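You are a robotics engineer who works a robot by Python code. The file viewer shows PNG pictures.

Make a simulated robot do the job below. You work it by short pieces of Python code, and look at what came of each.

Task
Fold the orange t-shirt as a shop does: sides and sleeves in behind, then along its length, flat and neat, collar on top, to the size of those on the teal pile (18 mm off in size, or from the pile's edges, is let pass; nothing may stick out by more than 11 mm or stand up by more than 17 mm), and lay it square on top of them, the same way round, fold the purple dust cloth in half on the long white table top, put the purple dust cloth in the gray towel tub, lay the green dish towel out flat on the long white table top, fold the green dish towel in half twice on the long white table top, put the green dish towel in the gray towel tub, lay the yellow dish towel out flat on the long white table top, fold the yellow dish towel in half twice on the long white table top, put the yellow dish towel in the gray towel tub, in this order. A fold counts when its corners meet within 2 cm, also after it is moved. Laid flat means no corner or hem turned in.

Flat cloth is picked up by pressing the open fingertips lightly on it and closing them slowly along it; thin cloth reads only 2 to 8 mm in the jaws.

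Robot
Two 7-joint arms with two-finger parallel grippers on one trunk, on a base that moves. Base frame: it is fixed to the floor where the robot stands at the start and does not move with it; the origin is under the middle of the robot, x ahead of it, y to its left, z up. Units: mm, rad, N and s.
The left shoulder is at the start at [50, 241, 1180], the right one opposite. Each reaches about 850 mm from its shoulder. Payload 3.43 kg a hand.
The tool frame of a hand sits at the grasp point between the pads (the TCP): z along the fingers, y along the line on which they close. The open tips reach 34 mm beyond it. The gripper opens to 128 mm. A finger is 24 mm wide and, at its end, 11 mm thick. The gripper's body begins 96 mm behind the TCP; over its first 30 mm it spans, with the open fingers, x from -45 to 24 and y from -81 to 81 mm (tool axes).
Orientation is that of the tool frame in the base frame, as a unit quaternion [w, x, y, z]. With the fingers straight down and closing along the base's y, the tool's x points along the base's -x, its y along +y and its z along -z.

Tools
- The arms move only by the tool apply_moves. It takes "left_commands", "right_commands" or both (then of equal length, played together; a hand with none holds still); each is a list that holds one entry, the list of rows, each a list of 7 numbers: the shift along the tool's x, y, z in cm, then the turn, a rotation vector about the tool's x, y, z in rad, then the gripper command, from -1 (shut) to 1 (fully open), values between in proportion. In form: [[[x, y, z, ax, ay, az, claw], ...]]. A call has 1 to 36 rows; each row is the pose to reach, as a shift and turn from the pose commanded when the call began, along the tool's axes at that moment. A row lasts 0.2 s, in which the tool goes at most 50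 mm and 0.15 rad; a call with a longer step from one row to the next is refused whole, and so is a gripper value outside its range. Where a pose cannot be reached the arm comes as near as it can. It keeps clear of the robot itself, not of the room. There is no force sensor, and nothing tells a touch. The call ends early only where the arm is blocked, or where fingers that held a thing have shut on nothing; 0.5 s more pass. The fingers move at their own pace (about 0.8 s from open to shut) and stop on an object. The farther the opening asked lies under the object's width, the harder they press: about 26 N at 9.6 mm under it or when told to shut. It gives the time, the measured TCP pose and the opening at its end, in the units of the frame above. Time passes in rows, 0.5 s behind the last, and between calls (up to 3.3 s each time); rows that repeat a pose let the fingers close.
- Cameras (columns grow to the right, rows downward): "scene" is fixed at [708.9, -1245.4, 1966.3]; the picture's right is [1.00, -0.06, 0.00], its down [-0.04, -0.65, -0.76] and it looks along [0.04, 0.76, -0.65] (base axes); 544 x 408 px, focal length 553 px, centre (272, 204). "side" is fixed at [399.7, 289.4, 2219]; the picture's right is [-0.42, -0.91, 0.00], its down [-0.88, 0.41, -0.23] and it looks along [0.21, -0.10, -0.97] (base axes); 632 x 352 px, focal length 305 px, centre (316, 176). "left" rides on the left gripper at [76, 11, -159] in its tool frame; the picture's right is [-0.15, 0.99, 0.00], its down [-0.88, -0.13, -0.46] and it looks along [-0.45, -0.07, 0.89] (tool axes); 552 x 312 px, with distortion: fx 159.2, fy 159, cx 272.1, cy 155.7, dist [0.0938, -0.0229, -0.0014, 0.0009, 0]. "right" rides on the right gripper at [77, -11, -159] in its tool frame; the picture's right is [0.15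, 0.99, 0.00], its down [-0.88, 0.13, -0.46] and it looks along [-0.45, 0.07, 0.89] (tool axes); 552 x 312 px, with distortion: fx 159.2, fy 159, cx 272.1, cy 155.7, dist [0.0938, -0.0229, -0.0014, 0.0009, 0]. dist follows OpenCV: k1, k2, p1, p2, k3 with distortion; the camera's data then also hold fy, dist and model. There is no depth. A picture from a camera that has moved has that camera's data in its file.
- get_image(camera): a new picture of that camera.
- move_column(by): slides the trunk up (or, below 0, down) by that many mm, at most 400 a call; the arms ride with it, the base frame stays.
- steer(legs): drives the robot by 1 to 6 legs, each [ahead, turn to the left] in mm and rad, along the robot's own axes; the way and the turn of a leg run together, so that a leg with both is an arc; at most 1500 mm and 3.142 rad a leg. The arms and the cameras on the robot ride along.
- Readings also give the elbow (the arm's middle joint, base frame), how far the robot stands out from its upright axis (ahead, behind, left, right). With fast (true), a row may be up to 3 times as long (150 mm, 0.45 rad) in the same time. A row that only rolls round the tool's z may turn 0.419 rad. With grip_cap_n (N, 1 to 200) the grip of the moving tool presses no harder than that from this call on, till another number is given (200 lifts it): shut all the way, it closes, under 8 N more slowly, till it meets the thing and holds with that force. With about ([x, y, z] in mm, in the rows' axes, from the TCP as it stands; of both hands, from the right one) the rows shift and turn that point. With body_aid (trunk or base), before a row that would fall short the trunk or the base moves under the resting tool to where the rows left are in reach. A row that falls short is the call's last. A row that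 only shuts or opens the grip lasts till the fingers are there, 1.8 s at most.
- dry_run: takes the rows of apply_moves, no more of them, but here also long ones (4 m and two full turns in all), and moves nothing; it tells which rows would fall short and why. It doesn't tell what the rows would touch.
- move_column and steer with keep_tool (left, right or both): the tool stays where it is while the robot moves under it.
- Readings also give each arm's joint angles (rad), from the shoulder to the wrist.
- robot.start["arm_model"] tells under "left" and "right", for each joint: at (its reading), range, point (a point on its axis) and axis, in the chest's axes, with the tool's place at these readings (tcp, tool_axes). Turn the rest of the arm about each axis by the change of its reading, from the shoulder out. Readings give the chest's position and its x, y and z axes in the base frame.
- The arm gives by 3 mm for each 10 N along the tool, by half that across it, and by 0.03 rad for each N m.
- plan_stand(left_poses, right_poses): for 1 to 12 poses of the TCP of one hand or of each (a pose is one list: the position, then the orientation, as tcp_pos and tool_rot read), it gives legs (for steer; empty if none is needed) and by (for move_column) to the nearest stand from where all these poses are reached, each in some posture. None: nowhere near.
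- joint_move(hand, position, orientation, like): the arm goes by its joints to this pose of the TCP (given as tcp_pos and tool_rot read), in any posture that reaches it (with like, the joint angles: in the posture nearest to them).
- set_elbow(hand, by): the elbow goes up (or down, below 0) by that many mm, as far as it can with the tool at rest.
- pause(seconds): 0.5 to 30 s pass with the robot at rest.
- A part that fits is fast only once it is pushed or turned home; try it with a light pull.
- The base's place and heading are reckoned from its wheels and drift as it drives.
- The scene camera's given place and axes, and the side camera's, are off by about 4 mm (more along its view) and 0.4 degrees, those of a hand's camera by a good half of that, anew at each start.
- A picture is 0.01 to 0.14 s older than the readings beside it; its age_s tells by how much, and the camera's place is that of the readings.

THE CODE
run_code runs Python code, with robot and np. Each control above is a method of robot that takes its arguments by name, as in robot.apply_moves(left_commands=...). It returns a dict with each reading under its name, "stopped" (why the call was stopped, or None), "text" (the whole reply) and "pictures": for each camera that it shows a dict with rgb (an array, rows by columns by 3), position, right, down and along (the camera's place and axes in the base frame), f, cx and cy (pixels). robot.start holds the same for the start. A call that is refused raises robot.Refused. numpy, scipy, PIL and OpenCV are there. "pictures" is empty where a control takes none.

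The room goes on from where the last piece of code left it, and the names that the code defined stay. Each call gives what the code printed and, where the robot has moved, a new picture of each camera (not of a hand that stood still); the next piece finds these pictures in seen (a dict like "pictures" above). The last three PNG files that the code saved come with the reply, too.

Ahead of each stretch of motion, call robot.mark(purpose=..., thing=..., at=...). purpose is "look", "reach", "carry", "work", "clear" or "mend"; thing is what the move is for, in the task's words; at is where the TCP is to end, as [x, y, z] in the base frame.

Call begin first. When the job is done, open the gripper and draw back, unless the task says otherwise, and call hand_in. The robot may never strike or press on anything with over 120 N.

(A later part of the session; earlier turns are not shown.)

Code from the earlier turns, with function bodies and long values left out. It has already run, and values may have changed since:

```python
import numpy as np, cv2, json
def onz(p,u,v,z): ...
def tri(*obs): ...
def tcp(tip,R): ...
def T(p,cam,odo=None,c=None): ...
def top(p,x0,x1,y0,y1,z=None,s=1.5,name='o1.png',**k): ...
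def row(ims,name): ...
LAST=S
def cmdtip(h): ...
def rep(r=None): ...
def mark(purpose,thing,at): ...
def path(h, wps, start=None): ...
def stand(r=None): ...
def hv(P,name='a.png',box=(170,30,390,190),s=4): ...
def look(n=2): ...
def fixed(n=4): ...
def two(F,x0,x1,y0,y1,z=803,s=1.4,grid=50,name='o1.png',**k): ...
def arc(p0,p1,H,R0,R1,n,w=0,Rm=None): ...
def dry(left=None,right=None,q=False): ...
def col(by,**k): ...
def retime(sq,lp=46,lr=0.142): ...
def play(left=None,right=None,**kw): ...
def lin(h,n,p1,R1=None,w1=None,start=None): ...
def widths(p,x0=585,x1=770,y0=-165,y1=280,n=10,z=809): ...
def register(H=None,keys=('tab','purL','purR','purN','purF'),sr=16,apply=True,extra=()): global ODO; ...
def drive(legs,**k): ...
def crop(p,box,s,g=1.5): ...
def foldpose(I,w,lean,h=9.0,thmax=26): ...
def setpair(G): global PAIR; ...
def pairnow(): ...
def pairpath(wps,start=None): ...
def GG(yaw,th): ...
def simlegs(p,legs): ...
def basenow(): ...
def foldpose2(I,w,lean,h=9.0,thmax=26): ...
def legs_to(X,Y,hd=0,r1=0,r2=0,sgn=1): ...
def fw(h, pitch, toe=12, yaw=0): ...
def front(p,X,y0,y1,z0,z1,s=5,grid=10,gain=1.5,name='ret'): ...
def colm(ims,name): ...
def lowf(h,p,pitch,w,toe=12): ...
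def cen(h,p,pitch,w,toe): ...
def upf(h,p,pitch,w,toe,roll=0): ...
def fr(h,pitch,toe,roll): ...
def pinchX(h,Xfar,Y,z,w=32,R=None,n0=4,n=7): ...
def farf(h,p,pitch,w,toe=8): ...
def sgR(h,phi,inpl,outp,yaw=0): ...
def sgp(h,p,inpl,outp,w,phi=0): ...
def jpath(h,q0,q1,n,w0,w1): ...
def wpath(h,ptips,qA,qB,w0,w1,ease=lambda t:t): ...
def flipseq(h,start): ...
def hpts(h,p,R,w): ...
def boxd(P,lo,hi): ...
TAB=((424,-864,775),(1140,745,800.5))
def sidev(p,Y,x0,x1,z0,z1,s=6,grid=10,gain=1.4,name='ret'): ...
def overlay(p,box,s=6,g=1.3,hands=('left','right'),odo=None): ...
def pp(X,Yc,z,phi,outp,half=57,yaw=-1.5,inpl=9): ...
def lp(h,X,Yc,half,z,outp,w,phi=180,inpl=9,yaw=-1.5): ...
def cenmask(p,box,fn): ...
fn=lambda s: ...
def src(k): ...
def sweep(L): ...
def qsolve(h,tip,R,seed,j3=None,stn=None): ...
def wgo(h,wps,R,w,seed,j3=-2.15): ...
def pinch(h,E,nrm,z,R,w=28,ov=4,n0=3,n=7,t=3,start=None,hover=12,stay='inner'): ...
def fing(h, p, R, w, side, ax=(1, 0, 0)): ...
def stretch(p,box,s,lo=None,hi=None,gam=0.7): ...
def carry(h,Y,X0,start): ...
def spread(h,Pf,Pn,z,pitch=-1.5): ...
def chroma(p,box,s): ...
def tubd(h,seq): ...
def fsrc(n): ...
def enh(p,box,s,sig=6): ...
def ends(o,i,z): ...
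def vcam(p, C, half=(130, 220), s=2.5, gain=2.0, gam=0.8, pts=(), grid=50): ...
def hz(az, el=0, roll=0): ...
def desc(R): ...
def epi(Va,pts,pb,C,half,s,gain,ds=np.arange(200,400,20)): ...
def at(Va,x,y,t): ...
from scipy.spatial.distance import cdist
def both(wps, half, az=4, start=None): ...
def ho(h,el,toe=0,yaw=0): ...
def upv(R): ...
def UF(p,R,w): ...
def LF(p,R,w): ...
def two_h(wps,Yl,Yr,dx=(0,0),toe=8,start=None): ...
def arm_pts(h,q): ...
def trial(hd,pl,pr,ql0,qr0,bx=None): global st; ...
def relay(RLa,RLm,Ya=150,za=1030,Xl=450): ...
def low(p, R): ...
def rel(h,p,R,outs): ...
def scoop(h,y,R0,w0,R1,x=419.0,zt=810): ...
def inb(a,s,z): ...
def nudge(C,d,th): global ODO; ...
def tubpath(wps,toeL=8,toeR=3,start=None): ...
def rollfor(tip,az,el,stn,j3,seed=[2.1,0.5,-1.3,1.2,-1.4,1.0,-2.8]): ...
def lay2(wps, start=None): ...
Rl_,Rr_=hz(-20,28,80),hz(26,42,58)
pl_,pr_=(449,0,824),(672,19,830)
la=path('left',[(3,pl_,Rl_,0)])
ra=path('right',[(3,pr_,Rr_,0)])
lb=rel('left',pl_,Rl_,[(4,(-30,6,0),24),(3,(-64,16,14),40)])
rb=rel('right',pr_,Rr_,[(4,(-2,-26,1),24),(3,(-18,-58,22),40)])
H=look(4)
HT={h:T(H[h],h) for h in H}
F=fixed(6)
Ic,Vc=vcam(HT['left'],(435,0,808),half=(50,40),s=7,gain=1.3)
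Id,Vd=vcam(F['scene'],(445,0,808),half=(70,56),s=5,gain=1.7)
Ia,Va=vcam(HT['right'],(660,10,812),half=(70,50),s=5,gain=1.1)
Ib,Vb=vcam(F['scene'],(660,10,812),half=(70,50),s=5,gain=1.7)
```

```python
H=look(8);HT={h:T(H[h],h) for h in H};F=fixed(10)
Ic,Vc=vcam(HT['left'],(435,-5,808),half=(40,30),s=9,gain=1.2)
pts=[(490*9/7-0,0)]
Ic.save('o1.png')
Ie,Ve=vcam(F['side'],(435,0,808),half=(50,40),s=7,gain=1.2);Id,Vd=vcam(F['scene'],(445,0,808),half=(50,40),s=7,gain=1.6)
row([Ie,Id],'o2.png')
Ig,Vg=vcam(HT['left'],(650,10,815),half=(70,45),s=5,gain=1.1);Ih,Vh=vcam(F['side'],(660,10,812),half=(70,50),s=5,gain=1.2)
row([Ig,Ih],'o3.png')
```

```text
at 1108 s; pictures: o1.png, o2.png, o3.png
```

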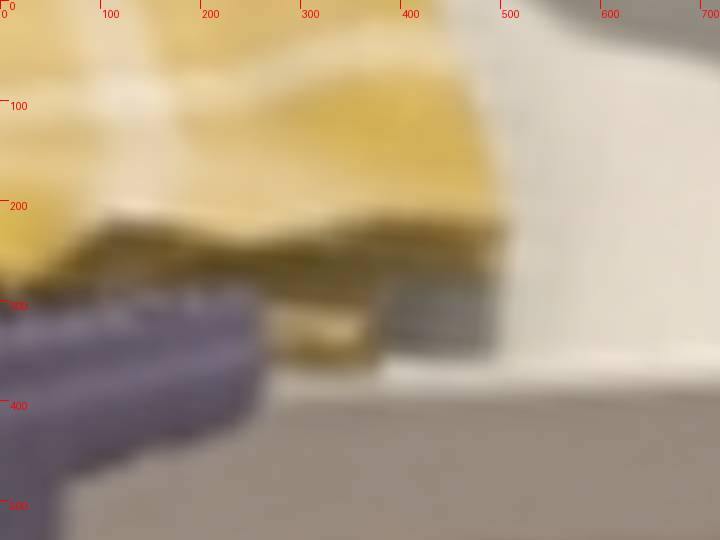

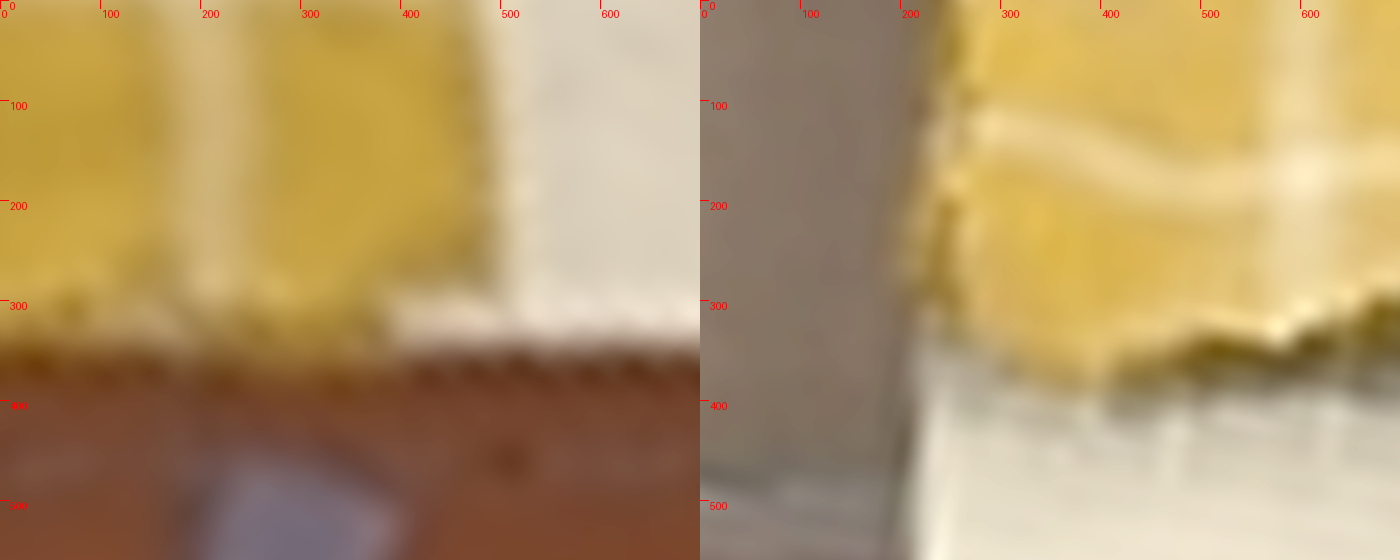

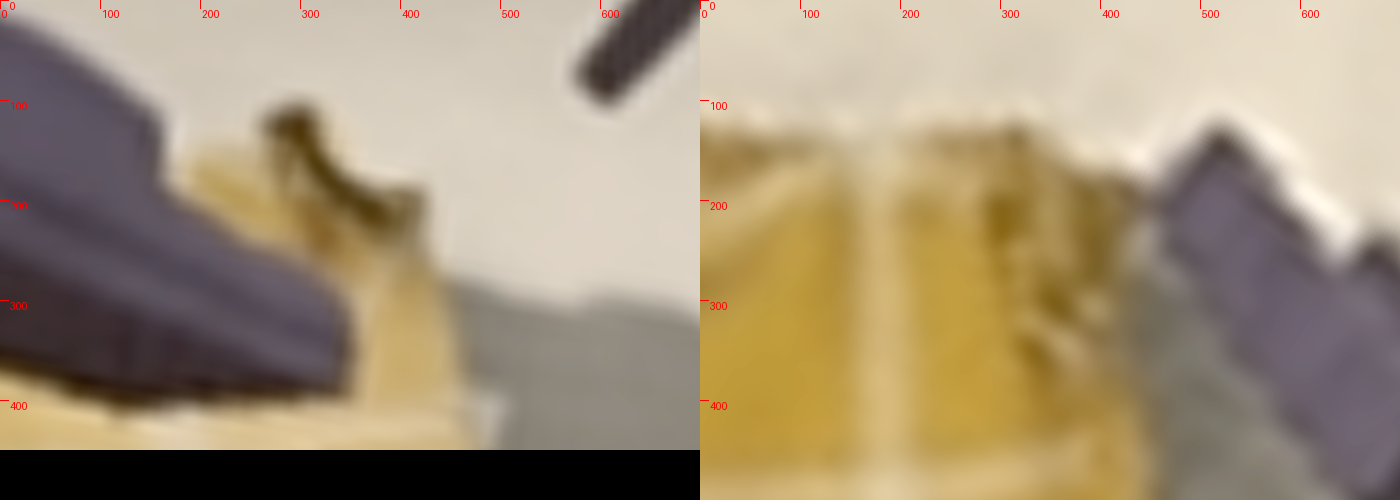

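```python
print('top corner',tri(Vc(505,220),Ve(495,275)),tri(Vc(505,220),Vd(270,320)))
print('3rd',tri(Vc(497,280),Ve(495,285)),tri(Vc(497,280),Vd(255,335)))
print('lower',onz(*Vc(375,330),804).round(1),onz(*Vc(378,370),801).round(1),onz(*Ve(385,350),803).round(1),'shadow',onz(*Vc(495,355),800.5).round(1))
print('edge',onz(*Vc(500,390),800.5).round(1),onz(*Ve(500,345),800.5).round(1))
Ia,Va=vcam(HT['right'],(660,10,812),half=(70,50),s=5,gain=1.1)
print('far tip',tri(Va(440,172),Vg(300,105)),tri(Va(440,172),Vh(320,135)),tri(Va(375,112),Vg(268,125)))
print('far low',tri(Va(460,275),Vg(420,190)))
```

```text
top corner (array([435.695, -20.529, 813.692]), [0.5, 0.5]) (array([433.405, -20.039, 816.288]), [1.2, 1.2])
3rd (array([434.212, -20.675, 806.966]), [0.4, 0.4]) (array([430.759, -18.57 , 811.13 ]), [2.1, 2.1])
lower [428.9  -6.5 804. ] [425.5  -6.7 801. ] [424.9  -5.8 803. ] shadow [428.8 -19.8 800.5]
edge [422.1 -19.8 800.5] [425.5 -22.9 800.5]
far tip (array([681.297,  15.888, 827.775]), [6.5, 6.5]) (array([683.373,  16.28 , 815.727]), [0.9, 0.9]) (array([674.943,  27.257, 828.8  ]), [0.4, 0.4])
far low (array([675.794,  -5.381, 814.102]), [1.3, 1.3])
at 1108 s; pictures: none, as the robot has not moved
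```

```python
Rs=hz(10,46,0)
s1=path('right',[(4,(664,15,872),hz(18,44,28),16),(4,low((668,52,834),Rs),Rs,0),(3,low((668,52,812),Rs),Rs,0)])
s2=path('right',[(9,low((668,-20,810),Rs),Rs,0),(3,low((664,-34,836),Rs),Rs,0)],start=s1[-1])
dry(right=s1+s2)
st,zc=stand()
for s in (s1[-1],s2[-1]): trial(st[2],(*cmdtip('left'),40),s,LAST['left_joint angles'],LAST['right_joint angles'])
print([ (s[0].round(),round(hpts('right',*s)[:,2].min())) for s in s1])
```

```text
right steps (np.float64(16.3), 0.145) every row is in reach
left [367.  26. 871.] err 0.0 0.0 q [ 1.26 -0.14 -2.16  1.84  0.1  -1.64 -2.45] elb [ 326.  321. 1111.]
right [653.  49. 845.] err 0.0 0.0 q [ 1.41  0.27 -1.99  1.17  0.74 -0.62 -1.86] elb [ 303. -167. 1155.]
  hd -3.9488104775448933 clear 106 104 197 178 L wrist rel [197. -53. 982.]
left [367.  26. 871.] err 0.0 0.0 q [ 1.26 -0.14 -2.16  1.84  0.1  -1.64 -2.45] elb [ 326.  321. 1111.]
right [649. -37. 869.] err 0.0 0.0 q [ 1.48  0.5  -2.01  1.31  0.81 -0.55 -1.97] elb [ 280. -231. 1179.]
  hd -3.9488104775448933 clear 114 132 218 222 L wrist rel [197. -53. 982.]
[(array([660., -20., 866.]), 844), (array([661., -10., 868.]), 849), (array([662.,   3., 871.]), 854), (array([664.,  15., 872.]), 858), (array([667.,  26., 869.]), 857), (array([671.,  39., 861.]), 851), (array([675.,  49., 851.]), 842), (array([677.,  53., 842.]), 834), (array([677.,  53., 833.]), 825), (array([677.,  53., 824.]), 816), (array([677.,  53., 820.]), 812)]
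at 1108 s; pictures: scene, side
```

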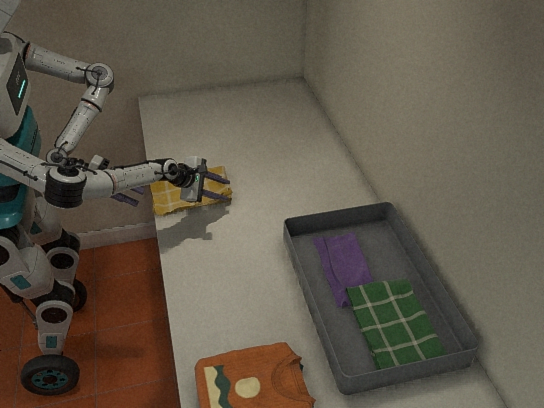

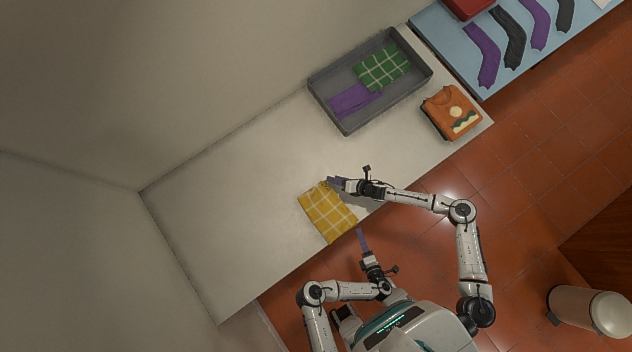

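```python
s2=path('right',[(8,low((668,-3,810),Rs),Rs,0),(3,low((658,-16,848),Rs),Rs,0)],start=s1[-1])
mark('mend','yellow dish towel',s2[-1][0])
r=play(right=s1+s2)
H=look(6);HT={h:T(H[h],h) for h in H};F=fixed(8)
Ic,Vc=vcam(HT['left'],(435,-5,808),half=(40,30),s=9,gain=1.2);Ig,Vg=vcam(HT['left'],(650,10,815),half=(70,54),s=5,gain=1.1)
row([Ic,Ig],'o2.png')
Ia,Va=vcam(HT['right'],(660,10,812),half=(70,50),s=5,gain=1.1);Ib,Vb=vcam(F['scene'],(660,10,812),half=(70,50),s=5,gain=1.7)
row([Ia,Ib],'o3.png')
row([top(F['side'],380,720,-80,220,z=808,s=1.8,name='ret',grid=50),top(F['scene'],380,720,-80,220,z=808,s=1.8,name='ret',grid=50)],'o1.png')
```

```text
t 1112.8 stopped None | base [-24. 165.] -3.9 chest z 1213.5
  left tip [394.9  16.1 855.6] err [0.  0.  0.2] w 39.8 q [ 1.28 -0.16 -2.18  1.84  0.12 -1.64 -2.43] elb [ 327.  318. 1116.]
  right tip [667.2 -14.3 856.7] err [0.7 0.2 0.4] w 0.0 q [ 1.5   0.49 -2.    1.36  0.8  -0.6  -1.95] elb [ 283. -227. 1185.]
at 1113 s; pictures: scene, right, side, o2.png, o3.png, o1.png
```

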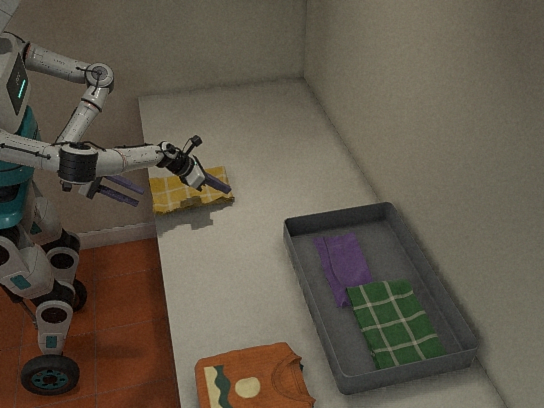

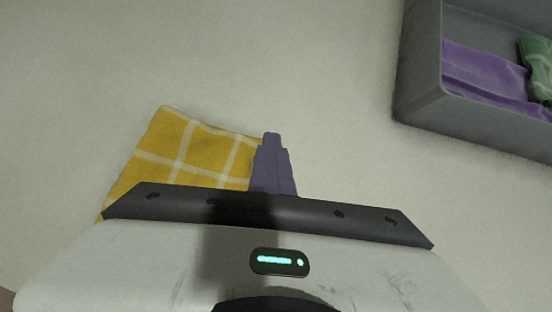

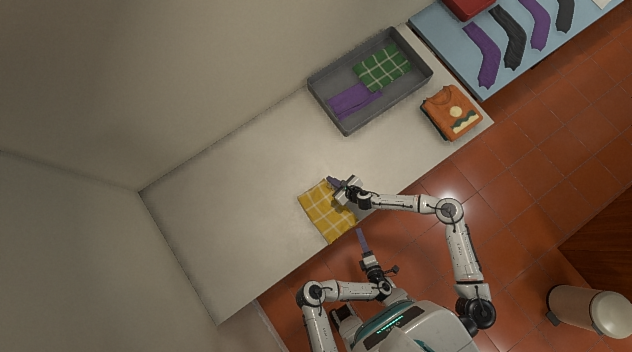

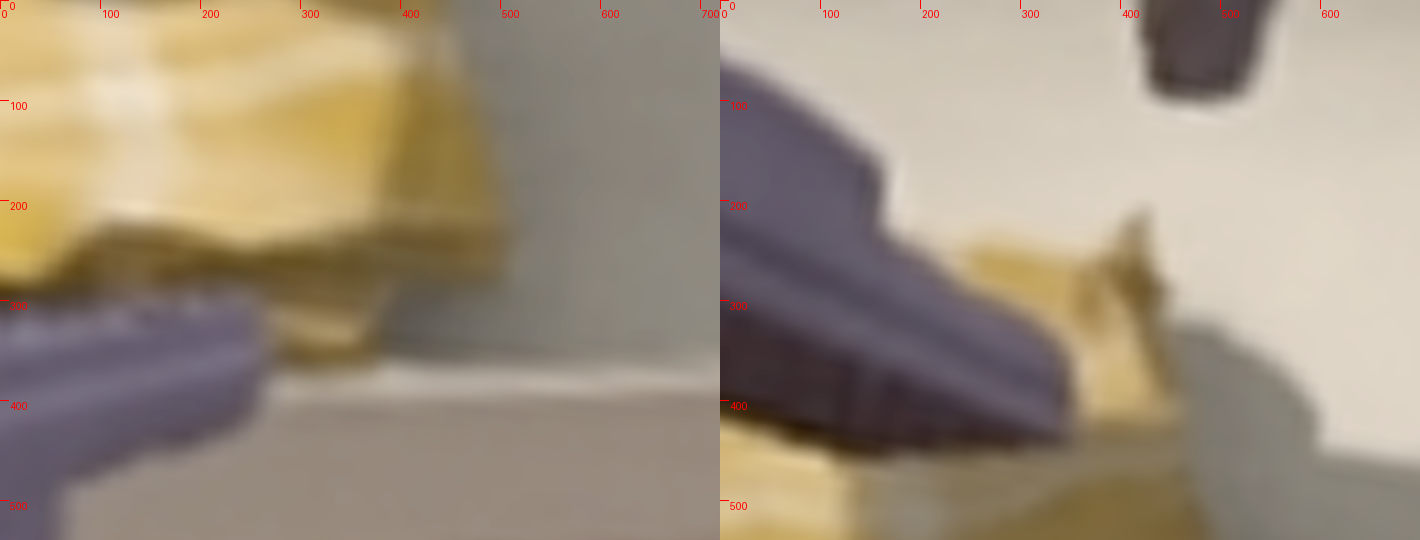

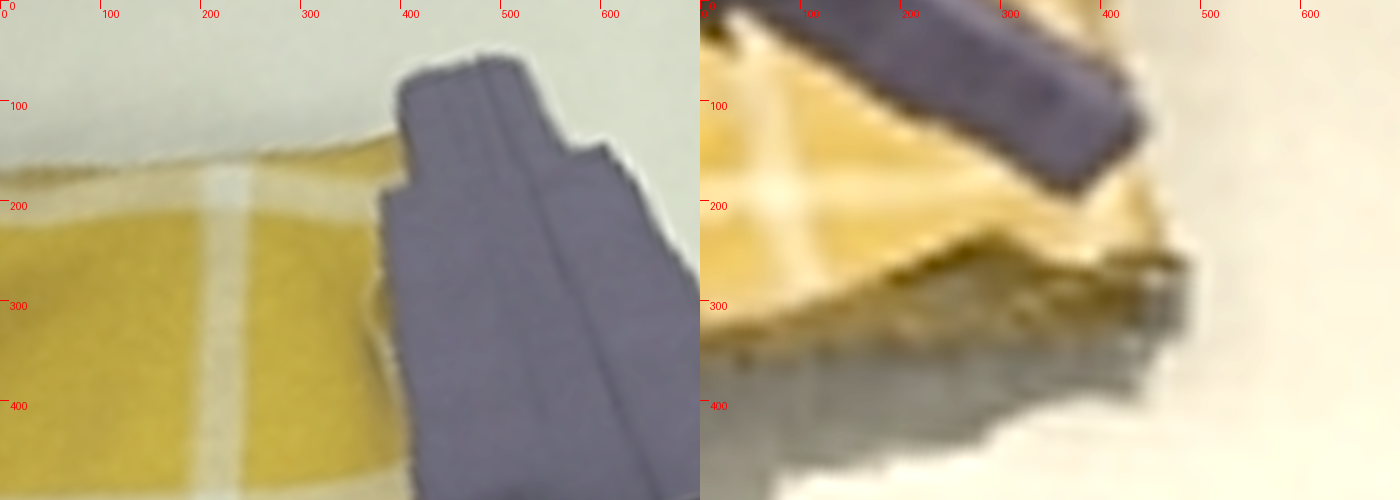

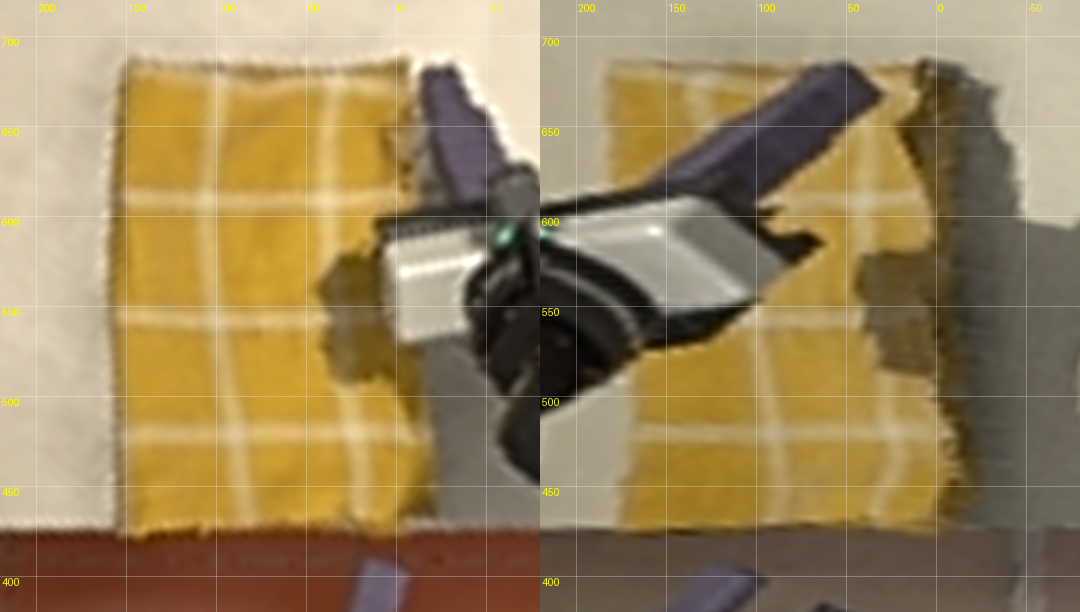

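```python
for f in ['scoop','pinch','UF','upv','wgo','wpath','qsolve','two_h','tubpath','inb','basenow','legs_to','sweep','nudge','tubd','lin']: print(fsrc(f))
```

```text
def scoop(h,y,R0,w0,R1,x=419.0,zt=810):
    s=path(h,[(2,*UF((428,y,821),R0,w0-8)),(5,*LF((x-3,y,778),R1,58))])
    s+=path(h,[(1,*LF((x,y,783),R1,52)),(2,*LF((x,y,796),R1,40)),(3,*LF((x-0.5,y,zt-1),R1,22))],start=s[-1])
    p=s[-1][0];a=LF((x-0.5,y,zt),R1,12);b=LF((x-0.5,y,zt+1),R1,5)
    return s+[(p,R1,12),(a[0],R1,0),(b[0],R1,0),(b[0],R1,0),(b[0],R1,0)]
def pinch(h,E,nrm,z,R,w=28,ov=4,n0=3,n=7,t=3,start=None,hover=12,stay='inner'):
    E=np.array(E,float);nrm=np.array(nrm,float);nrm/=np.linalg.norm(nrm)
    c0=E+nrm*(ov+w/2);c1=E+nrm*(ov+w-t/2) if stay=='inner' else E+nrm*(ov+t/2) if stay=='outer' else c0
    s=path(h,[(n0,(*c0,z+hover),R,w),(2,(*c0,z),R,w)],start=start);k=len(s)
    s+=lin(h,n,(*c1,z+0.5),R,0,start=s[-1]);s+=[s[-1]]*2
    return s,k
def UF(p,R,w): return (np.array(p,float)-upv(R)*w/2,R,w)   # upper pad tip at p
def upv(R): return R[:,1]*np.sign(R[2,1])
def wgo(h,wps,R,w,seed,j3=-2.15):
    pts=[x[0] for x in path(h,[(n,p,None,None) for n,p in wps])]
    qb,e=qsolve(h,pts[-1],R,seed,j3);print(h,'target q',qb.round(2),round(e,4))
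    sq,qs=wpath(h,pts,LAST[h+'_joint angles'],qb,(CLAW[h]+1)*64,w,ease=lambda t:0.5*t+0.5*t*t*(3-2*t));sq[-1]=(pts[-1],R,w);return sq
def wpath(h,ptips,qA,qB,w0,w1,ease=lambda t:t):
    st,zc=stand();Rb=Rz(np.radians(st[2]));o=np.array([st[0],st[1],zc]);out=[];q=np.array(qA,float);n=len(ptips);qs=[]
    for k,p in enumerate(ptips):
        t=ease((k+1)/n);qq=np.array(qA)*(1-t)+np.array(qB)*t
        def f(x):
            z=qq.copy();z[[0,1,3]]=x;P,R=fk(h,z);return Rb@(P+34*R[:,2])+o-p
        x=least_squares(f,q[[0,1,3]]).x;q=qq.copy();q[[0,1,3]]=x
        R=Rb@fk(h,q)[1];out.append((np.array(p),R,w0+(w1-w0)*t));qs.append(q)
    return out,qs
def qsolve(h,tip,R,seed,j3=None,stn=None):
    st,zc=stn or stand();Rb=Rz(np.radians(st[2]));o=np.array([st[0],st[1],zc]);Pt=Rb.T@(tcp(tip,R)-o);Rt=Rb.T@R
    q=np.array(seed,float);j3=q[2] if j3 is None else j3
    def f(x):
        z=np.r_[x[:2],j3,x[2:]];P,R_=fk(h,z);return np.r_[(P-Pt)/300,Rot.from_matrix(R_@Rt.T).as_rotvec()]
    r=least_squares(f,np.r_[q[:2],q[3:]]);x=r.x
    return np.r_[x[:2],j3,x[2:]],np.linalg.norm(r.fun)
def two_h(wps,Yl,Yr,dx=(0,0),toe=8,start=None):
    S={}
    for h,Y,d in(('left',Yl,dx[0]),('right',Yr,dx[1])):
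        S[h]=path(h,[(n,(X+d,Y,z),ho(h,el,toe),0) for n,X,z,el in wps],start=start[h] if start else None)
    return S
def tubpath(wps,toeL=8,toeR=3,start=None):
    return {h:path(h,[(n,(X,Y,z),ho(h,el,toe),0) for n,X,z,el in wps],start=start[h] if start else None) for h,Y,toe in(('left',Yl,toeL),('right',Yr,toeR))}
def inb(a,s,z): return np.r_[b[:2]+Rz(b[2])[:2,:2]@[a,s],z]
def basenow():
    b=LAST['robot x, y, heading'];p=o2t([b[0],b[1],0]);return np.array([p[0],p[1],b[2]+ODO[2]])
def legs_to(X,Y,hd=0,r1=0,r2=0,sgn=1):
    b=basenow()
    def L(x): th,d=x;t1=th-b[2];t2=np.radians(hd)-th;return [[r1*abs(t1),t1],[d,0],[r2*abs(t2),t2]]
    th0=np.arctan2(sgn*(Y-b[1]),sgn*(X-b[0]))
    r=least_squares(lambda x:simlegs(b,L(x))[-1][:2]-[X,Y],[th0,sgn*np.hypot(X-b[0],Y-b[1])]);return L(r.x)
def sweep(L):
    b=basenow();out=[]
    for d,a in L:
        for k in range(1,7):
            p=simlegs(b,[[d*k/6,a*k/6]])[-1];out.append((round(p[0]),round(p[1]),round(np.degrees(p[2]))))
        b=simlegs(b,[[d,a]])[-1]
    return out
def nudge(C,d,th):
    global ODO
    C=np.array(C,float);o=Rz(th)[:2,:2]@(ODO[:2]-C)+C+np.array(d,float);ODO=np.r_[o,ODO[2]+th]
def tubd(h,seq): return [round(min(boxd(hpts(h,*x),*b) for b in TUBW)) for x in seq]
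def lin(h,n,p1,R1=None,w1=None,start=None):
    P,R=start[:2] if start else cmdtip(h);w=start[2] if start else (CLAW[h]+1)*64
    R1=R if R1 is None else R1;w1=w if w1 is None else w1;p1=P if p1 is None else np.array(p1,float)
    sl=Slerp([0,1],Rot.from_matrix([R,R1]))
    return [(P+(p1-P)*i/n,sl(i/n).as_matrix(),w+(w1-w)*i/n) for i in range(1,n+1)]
at 1113 s; pictures: none, as the robot has not moved
```

```python
nudge((425,0),(2.5,0),0);rep()
RLp=hz(-16,30,-90);RRp=hz(8,30,90);wL=88;wR=90
yL,yR=131,12
pl=UF((455,yL,834),RLp,wL);pr=UF((457,yR,834),RRp,wR)
l=path('left',[(4,(392,50,868),hz(-20,27,30),44),(6,(398,112,862),hz(-18,28,-62),64),(3,(410,132,826),hz(-16,29,-86),80),(3,*pl)])
rr=path('right',[(5,(590,-22,885),hz(10,42,24),16),(5,(470,-10,880),hz(9,35,62),52),(3,(428,4,838),hz(8,31,84),80),(3,*pr)])
print([round(float(boxd(hpts('left',*x),*TAB))) for x in l],[round(float(boxd(hpts('right',*x),*TAB))) for x in rr])
print([round(cdist(hpts('left',*a),hpts('right',*b_)).min()) for a,b_ in zip(l,rr)])
dry(l,rr)
st,zc=stand();trial(st[2],pl,pr,[1.2,.3,-2.,2.,0,-1.5,.3],[1.2,.9,-1.9,2.,0.3,-1.,-.3])
```

```text
t 1112.8 stopped None | base [-21. 165.] -3.9 chest z 1213.5
  left tip [397.4  16.1 855.6] err [0.  0.  0.2] w 39.8 q [ 1.28 -0.16 -2.18  1.84  0.12 -1.64 -2.43] elb [ 329.  318. 1116.]
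  right tip [669.7 -14.3 856.7] err [0.7 0.2 0.4] w 0.0 q [ 1.5   0.49 -2.    1.36  0.8  -0.6  -1.95] elb [ 286. -227. 1185.]
[49, 55, 62, 67, 68, 61, 54, 50, 49, 45, 39, 31, 28, 21, 16, 19] [50, 56, 64, 69, 71, 68, 64, 59, 54, 48, 35, 20, 14, 13, 14, 21]
[113, 108, 102, 103, 107, 98, 97, 85, 77, 78, 66, 62, 65, 67, 69, 70]
left steps (np.float64(16.4), 0.301) right steps (np.float64(27.6), 0.151) every row is in reach
left [406. 145. 813.] err 0.0 0.0 q [ 1.07  0.29 -2.13  1.92 -0.22 -1.5   0.42] elb [ 311.  454. 1058.]
right [406.   5. 812.] err 0.0 0.0 q [ 0.83  0.78 -1.86  2.07 -0.47 -1.2   0.22] elb [ 166. -296. 1051.]
  hd -3.9488104775448933 clear 70 119 127 115 L wrist rel [226.  53. 931.]
at 1113 s; pictures: scene, side
```

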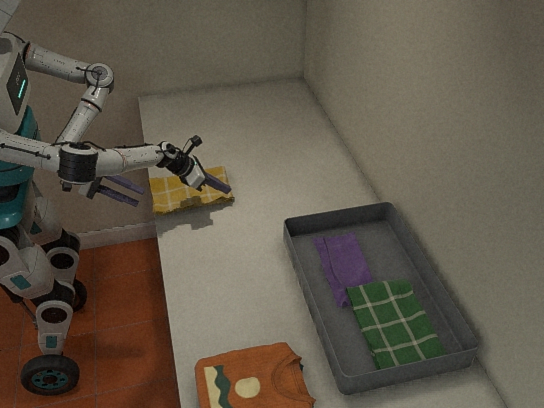

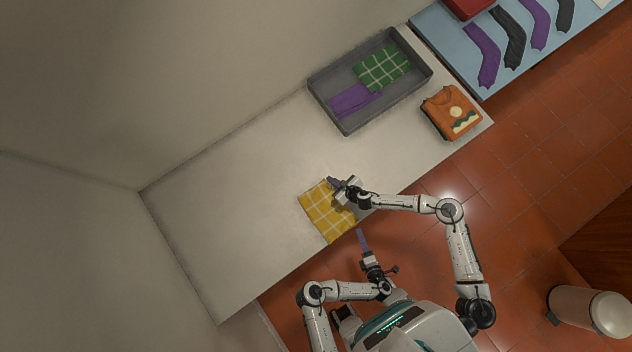

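```python
rr=path('right',[(5,(580,-22,890),hz(10,42,24),16),(5,(452,-10,884),hz(9,35,62),52),(3,(415,4,832),hz(8,31,84),84),(3,*pr)])
CL=((425,-24,800),(686,160,826));print(TAB)
print([round(float(boxd(hpts('right',*x),*TAB))) for x in rr],[round(float(boxd(hpts('right',*x),*CL))) for x in rr])
print([round(float(boxd(hpts('left',*x),*CL))) for x in l])
print([round(cdist(hpts('left',*a),hpts('right',*b_)).min()) for a,b_ in zip(l,rr)])
zp=802.7
l3=path('left',[(3,*UF((455,yL,zp),RLp,wL))],start=l[-1]);r3=path('right',[(3,*UF((457,yR,zp),RRp,wR))],start=rr[-1])
l3+=lin('left',6,*UF((427,yL,zp),RLp,wL),start=l3[-1]);r3+=lin('right',6,*UF((427,yR,zp),RRp,wR),start=r3[-1])
print([round(float(boxd(hpts('left',*x),*TAB)),1) for x in l3],[round(float(boxd(hpts('right',*x),*TAB)),1) for x in r3])
print('lower finger X',hpts('left',*l3[2])[hpts('left',*l3[2])[:,2]<790][:,0].max(),hpts('right',*r3[2])[hpts('right',*r3[2])[:,2]<790][:,0].max())
RL1=hz(-16,22,-90);RR1=hz(8,22,90)
l4=[LF((416,yL,778),RL1,58),LF((418,yL,811),RL1,0)];r4=[LF((416,-23,778),RR1,58),LF((408,-13,825),RR1,0)]
dry(l+l3+l4,rr+r3+r4)
```

```text
((424, -864, 775), (1140, 745, 800.5))
[51, 58, 67, 74, 76, 73, 69, 64, 58, 52, 38, 27, 27, 23, 18, 21] [25, 34, 43, 50, 52, 49, 45, 39, 33, 27, 17, 19, 29, 26, 13, 8]
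[38, 43, 48, 49, 45, 40, 37, 36, 33, 33, 31, 31, 30, 23, 12, 8]
[113, 107, 101, 101, 105, 89, 96, 83, 65, 73, 58, 55, 60, 65, 69, 70]
[25.4, 10.3, 2.2, 2.2, 2.2, 2.2, 2.2, 2.2, 2.2] [25.4, 10.3, 2.2, 2.2, 2.2, 2.2, 2.2, 2.2, 2.2]
lower finger X 416.012133648518 414.10801411815015
left steps (np.float64(41.4), 0.301) right steps (np.float64(52.0), 0.151) every row is in reach
at 1113 s; pictures: scene, side
```

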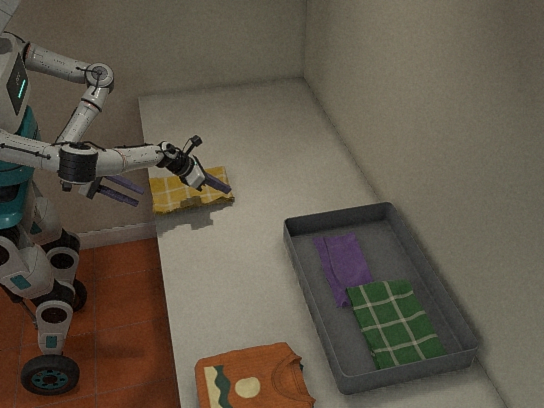

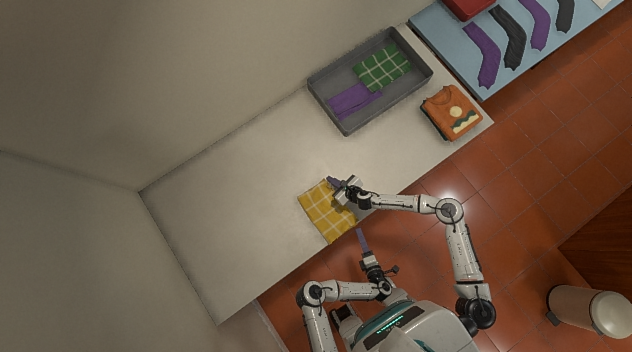

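```python
mark('reach','yellow dish towel near edge',tcp(*pr[:2]))
r=play(l,rr)
H=look(8);HT={h:T(H[h],h) for h in H};F=fixed(8)
row([top(HT[h],405,500,y-50,y+50,z=806,s=6.5,name='ret',grid=10,gain=1.3) for h,y in(('left',135),('right',0))],'o2.png')
Ib,Vb=vcam(F['scene'],(660,10,812),half=(70,50),s=5,gain=1.7)
row([top(F['side'],380,720,-80,220,z=808,s=1.8,name='ret',grid=50),Ib],'o1.png')
```

```text
t 1118.8 stopped None | base [-21. 165.] -3.9 chest z 1213.9
  left tip [433.6 136.7 795.7] err [-0.2 -0.3 -0.2] w 88.6 q [ 0.46  0.42 -1.47  1.92 -0.53 -1.27 -0.15] elb [183. 501. 954.]
  right tip [435.5   8.2 795. ] err [ 0.7 -0.7  0. ] w 90.8 q [ 0.64  0.81 -1.64  2.07 -0.5  -1.14  0.09] elb [ 134. -299. 1030.]
at 1119 s; pictures: scene, right, left, side, o2.png, o1.png
```

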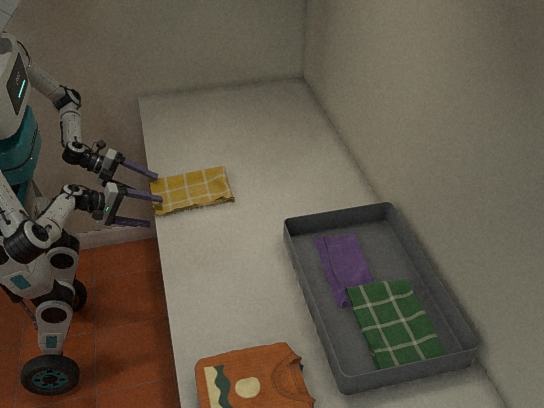

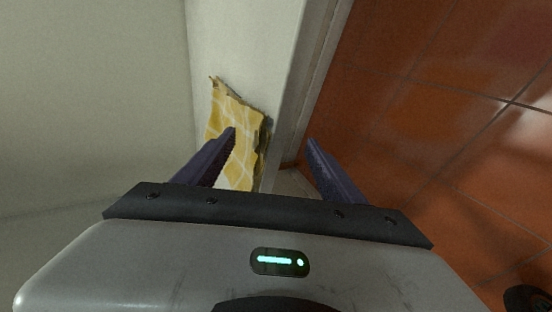

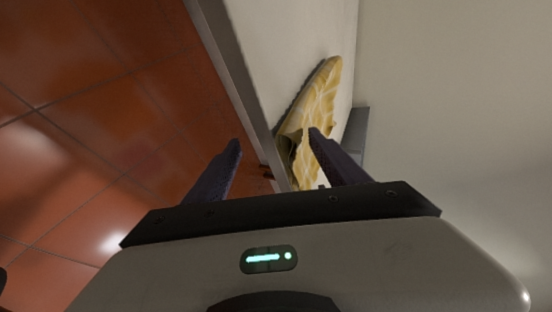

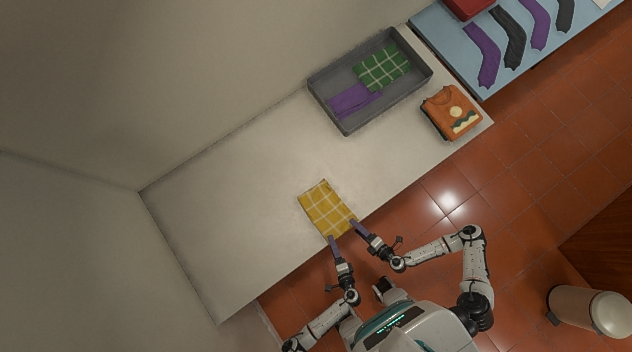

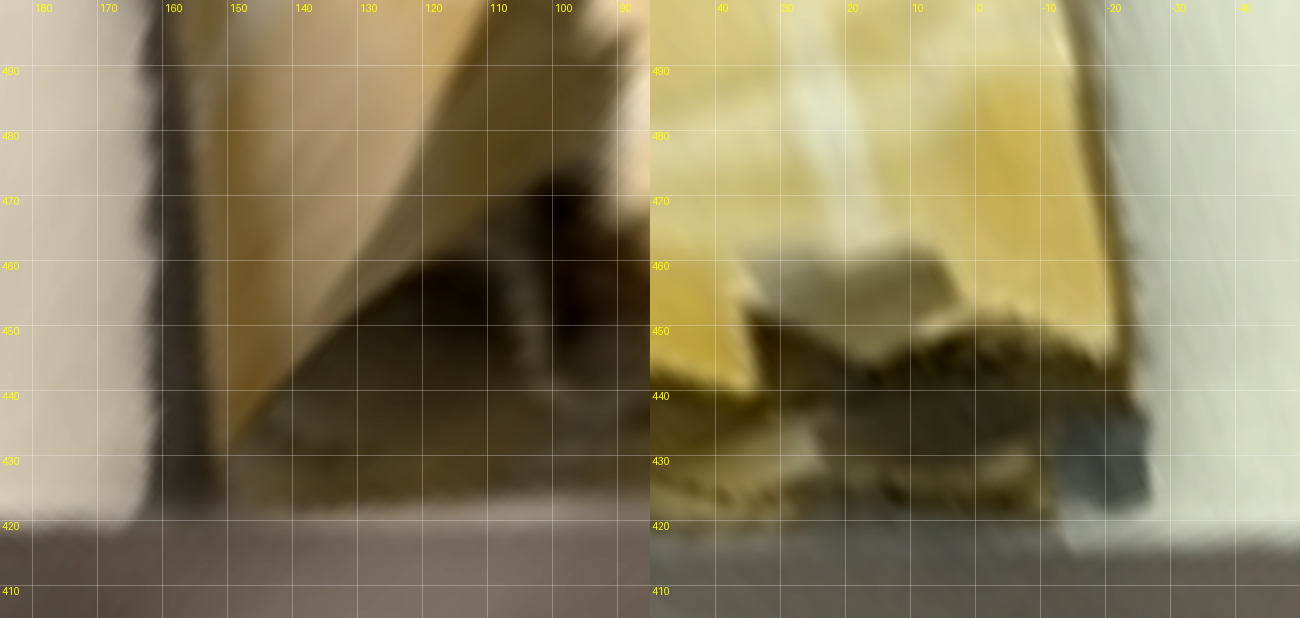

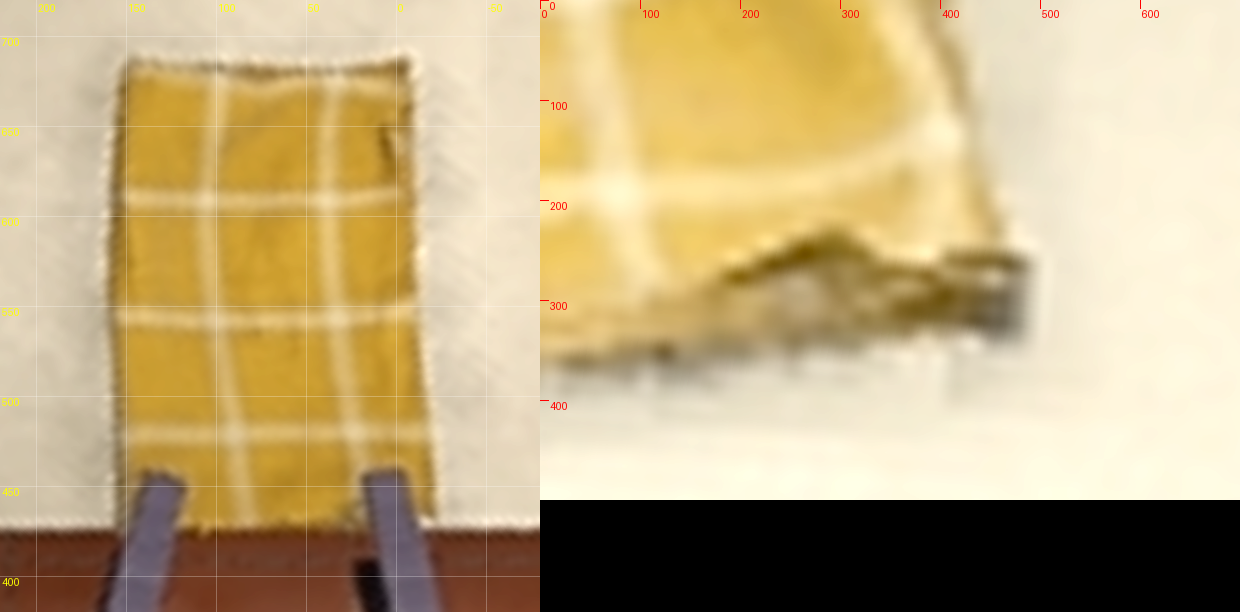

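```python
Ia,Va=vcam(HT['left'],(430,120,812),half=(60,36),s=6,gain=2.0);Ib,Vb=vcam(HT['right'],(430,15,812),half=(60,36),s=6,gain=2.0)
row([Ia,Ib],'o1.png')
row([top(HT[h],405,500,y-50,y+50,z=800.5,s=6.5,name='ret',grid=10,gain=1.6) for h,y in(('left',135),('right',0))],'o2.png')
print(np.round(HT['right']['position']),np.round(HT['left']['position']))
```

```text
[284. -91. 901.] [297. 258. 901.]
at 1119 s; pictures: o1.png, o2.png
```

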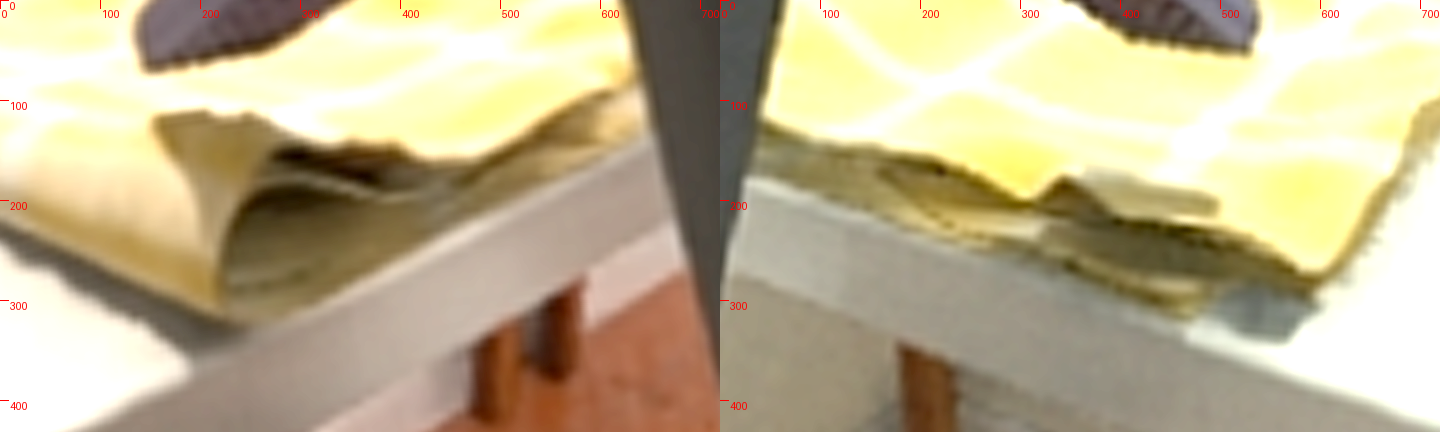

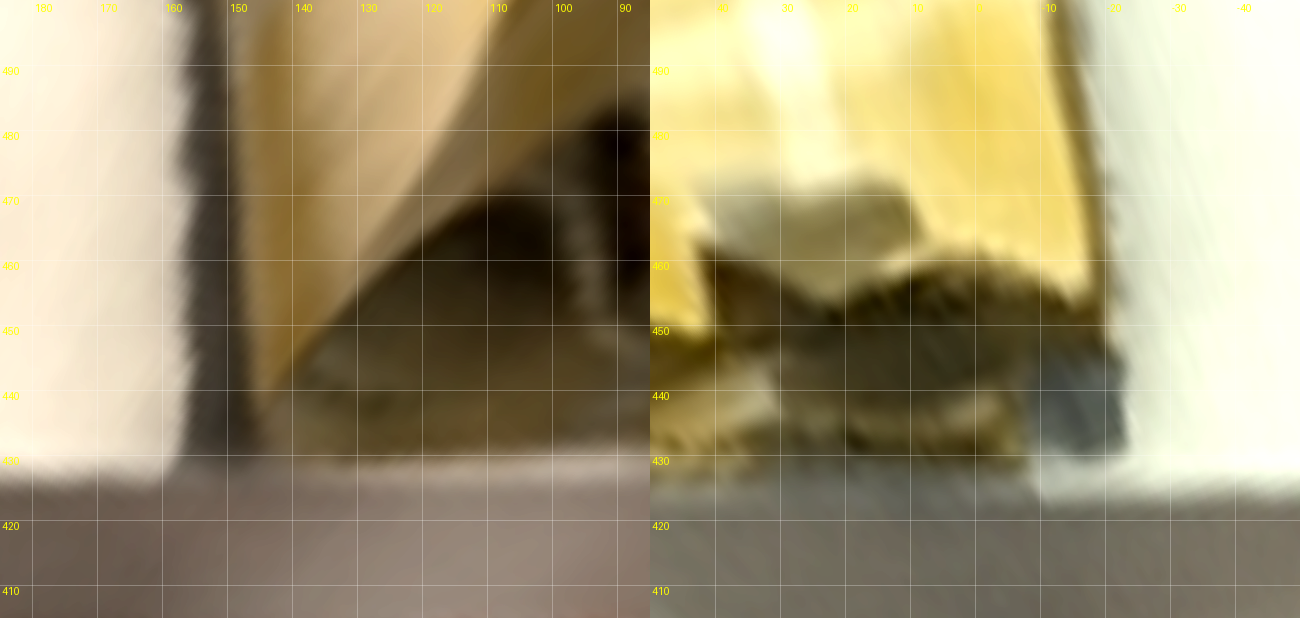

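```python
yL=101
l3=path('left',[(3,*UF((457,yL+2,830),RLp,wL+3)),(3,*UF((457,yL,zp),RLp,wL+3))]);r3=path('right',[(3,*UF((457,yR,826),RRp,wR)),(3,*UF((457,yR,zp),RRp,wR))])
l3+=lin('left',6,*UF((427.5,yL,zp),RLp,wL+3),start=l3[-1]);r3+=lin('right',6,*UF((427.5,yR,zp),RRp,wR),start=r3[-1])
l3+=path('left',[(2,*UF((429,yL,834),RLp,wL))],start=l3[-1]);r3+=path('right',[(2,*UF((429,yR-6,832),RRp,wR-6))],start=r3[-1])
print([round(cdist(hpts('left',*a),hpts('right',*b_)).min()) for a,b_ in zip(l3,r3)])
st,zc=stand();trial(st[2],l3[-3],r3[-3],LAST['left_joint angles'],LAST['right_joint angles'])
P=hpts('left',*l3[5]);print('lower finger X',P[P[:,2]<790][:,0].max())
assert dry(l3,r3)
mark('work','yellow dish towel near edge',tcp(*r3[-1][:2]))
r=play(l3,r3)
H=look(8);HT={h:T(H[h],h) for h in H};F=fixed(8)
Ia,Va=vcam(HT['left'],(405,110,808),half=(60,40),s=6,gain=1.6);Ib,Vb=vcam(HT['right'],(405,0,808),half=(50,34),s=7,gain=1.6)
row([Ia,Ib],'o2.png')
Id,Vd=vcam(F['scene'],(415,0,805),half=(50,44),s=7,gain=1.7)
row([top(F['side'],360,700,-80,220,z=808,s=1.8,name='ret',grid=50),Id],'o1.png')
```

```text
[64, 50, 43, 42, 41, 41, 41, 41, 41, 41, 41, 41, 43, 46]
left [377. 115. 780.] err 0.0 0.0 q [ 0.39  0.31 -1.52  1.79 -0.63 -1.28 -0.09] elb [168. 470. 936.]
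right [376.   5. 781.] err 0.0 0.0 q [ 0.55  0.8  -1.68  2.02 -0.63 -1.14  0.16] elb [ 118. -295. 1016.]
  hd -3.9488104775448933 clear 41 95 102 86 L wrist rel [200.  21. 898.]
lower finger X 416.5702411046105
left steps (np.float64(16.3), 0.0) right steps (np.float64(16.3), 0.0) every row is in reach
t 1122.0 stopped None | base [-21. 165.] -3.9 chest z 1213.6
  left tip [407.6 107.  796.1] err [-0.2 -0.   0.2] w 88.0 q [ 0.44  0.32 -1.51  1.9  -0.57 -1.35 -0.16] elb [179. 472. 942.]
  right tip [408.5   2.8 795.6] err [ 0.3 -0.3  0. ] w 84.1 q [ 0.59  0.85 -1.66  2.13 -0.57 -1.17  0.11] elb [ 119. -308. 1031.]
at 1122 s; pictures: scene, right, left, side, o2.png, o1.png
```

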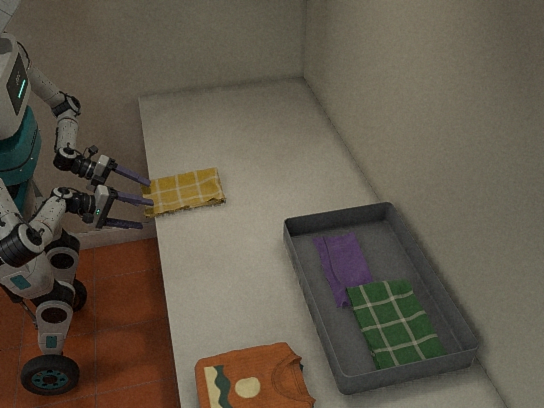

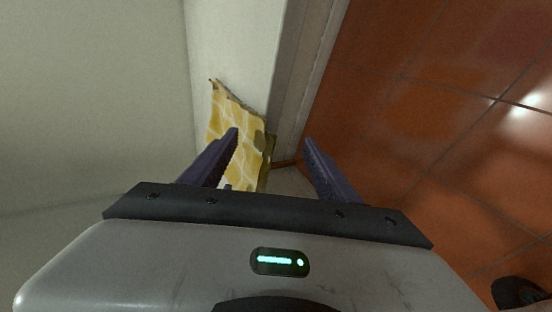

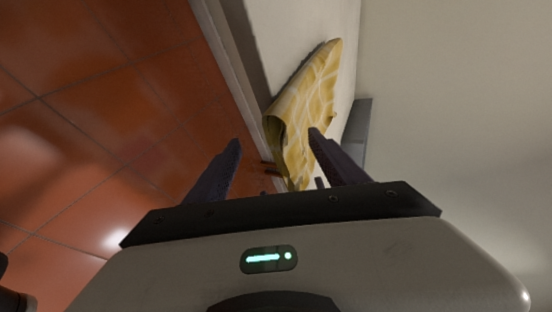

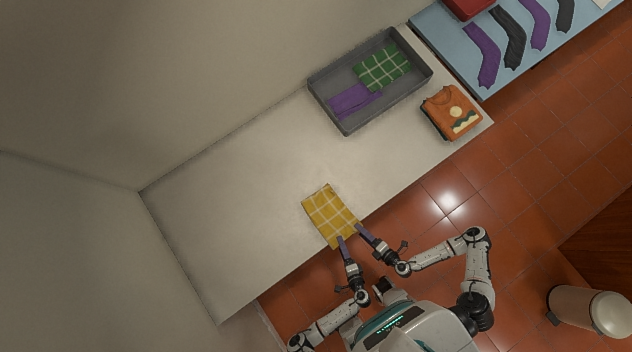

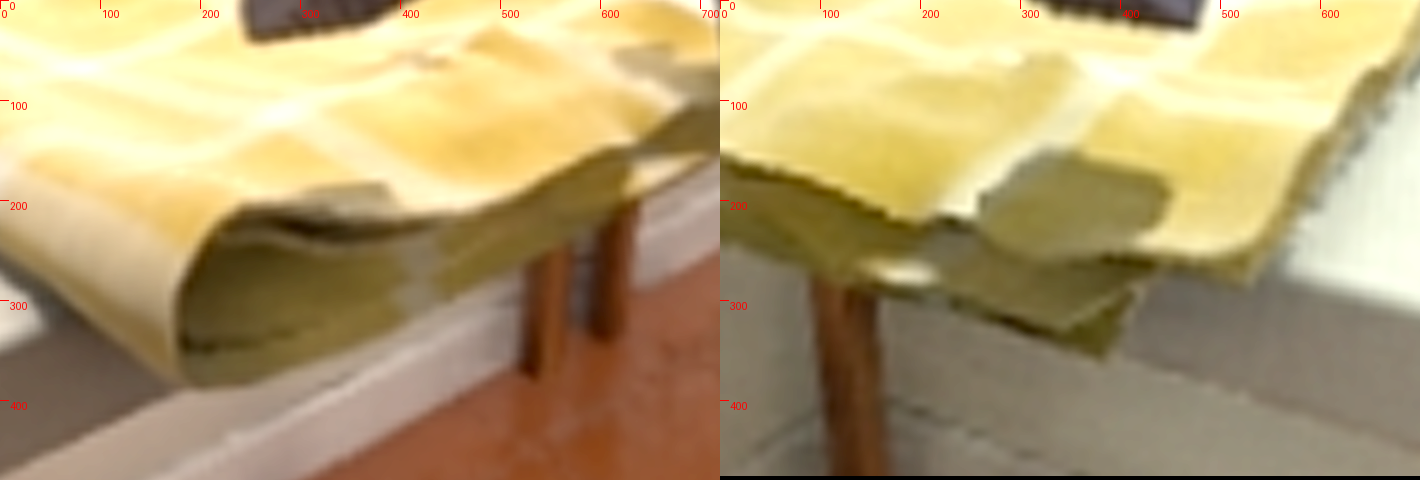

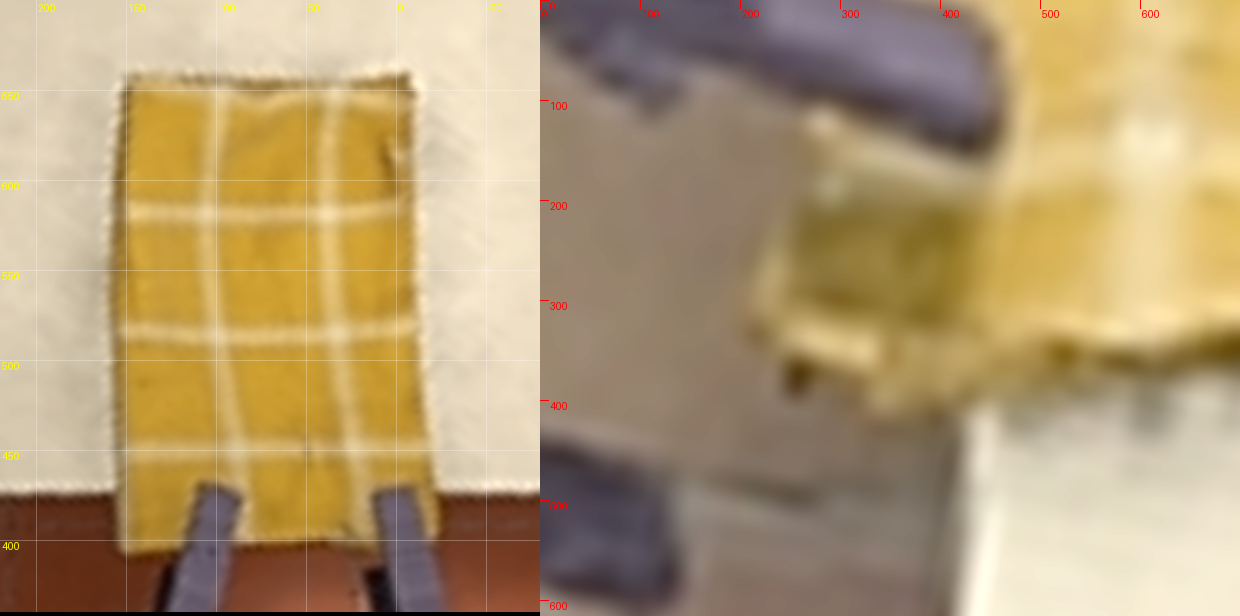

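```python
Ie,Ve=vcam(F['side'],(410,0,805),half=(40,32),s=9,gain=1.2)
for nm,a,b_ in(('1',(385,358),(258,383)),('2',(345,330),(213,325)),('3',(531,284),(333,410)),('4',(525,248),(335,362))):
    print(nm,tri(Vb(*a),Vd(*b_)))
I2,V2=epi(Vb,[(385,358),(345,330),(531,284),(525,248)],F['side'],(410,0,805),(40,32),9,1.2,ds=np.arange(150,200,10))
I3,V3=epi(Vb,[(385,358),(345,330),(531,284),(525,248)],F['scene'],(410,0,805),(40,32),9,1.7,ds=np.arange(150,200,10))
row([I2,I3],'o1.png')
```

```text
1 (array([401.66 ,  -7.077, 794.048]), [2.0, 2.0])
2 (array([395.13 ,  -4.194, 801.62 ]), [2.5, 2.5])
3 (array([413.251, -24.157, 805.232]), [1.2, 1.2])
4 (array([413.34 , -22.251, 811.295]), [2.2, 2.2])
at 1122 s; pictures: o1.png
```

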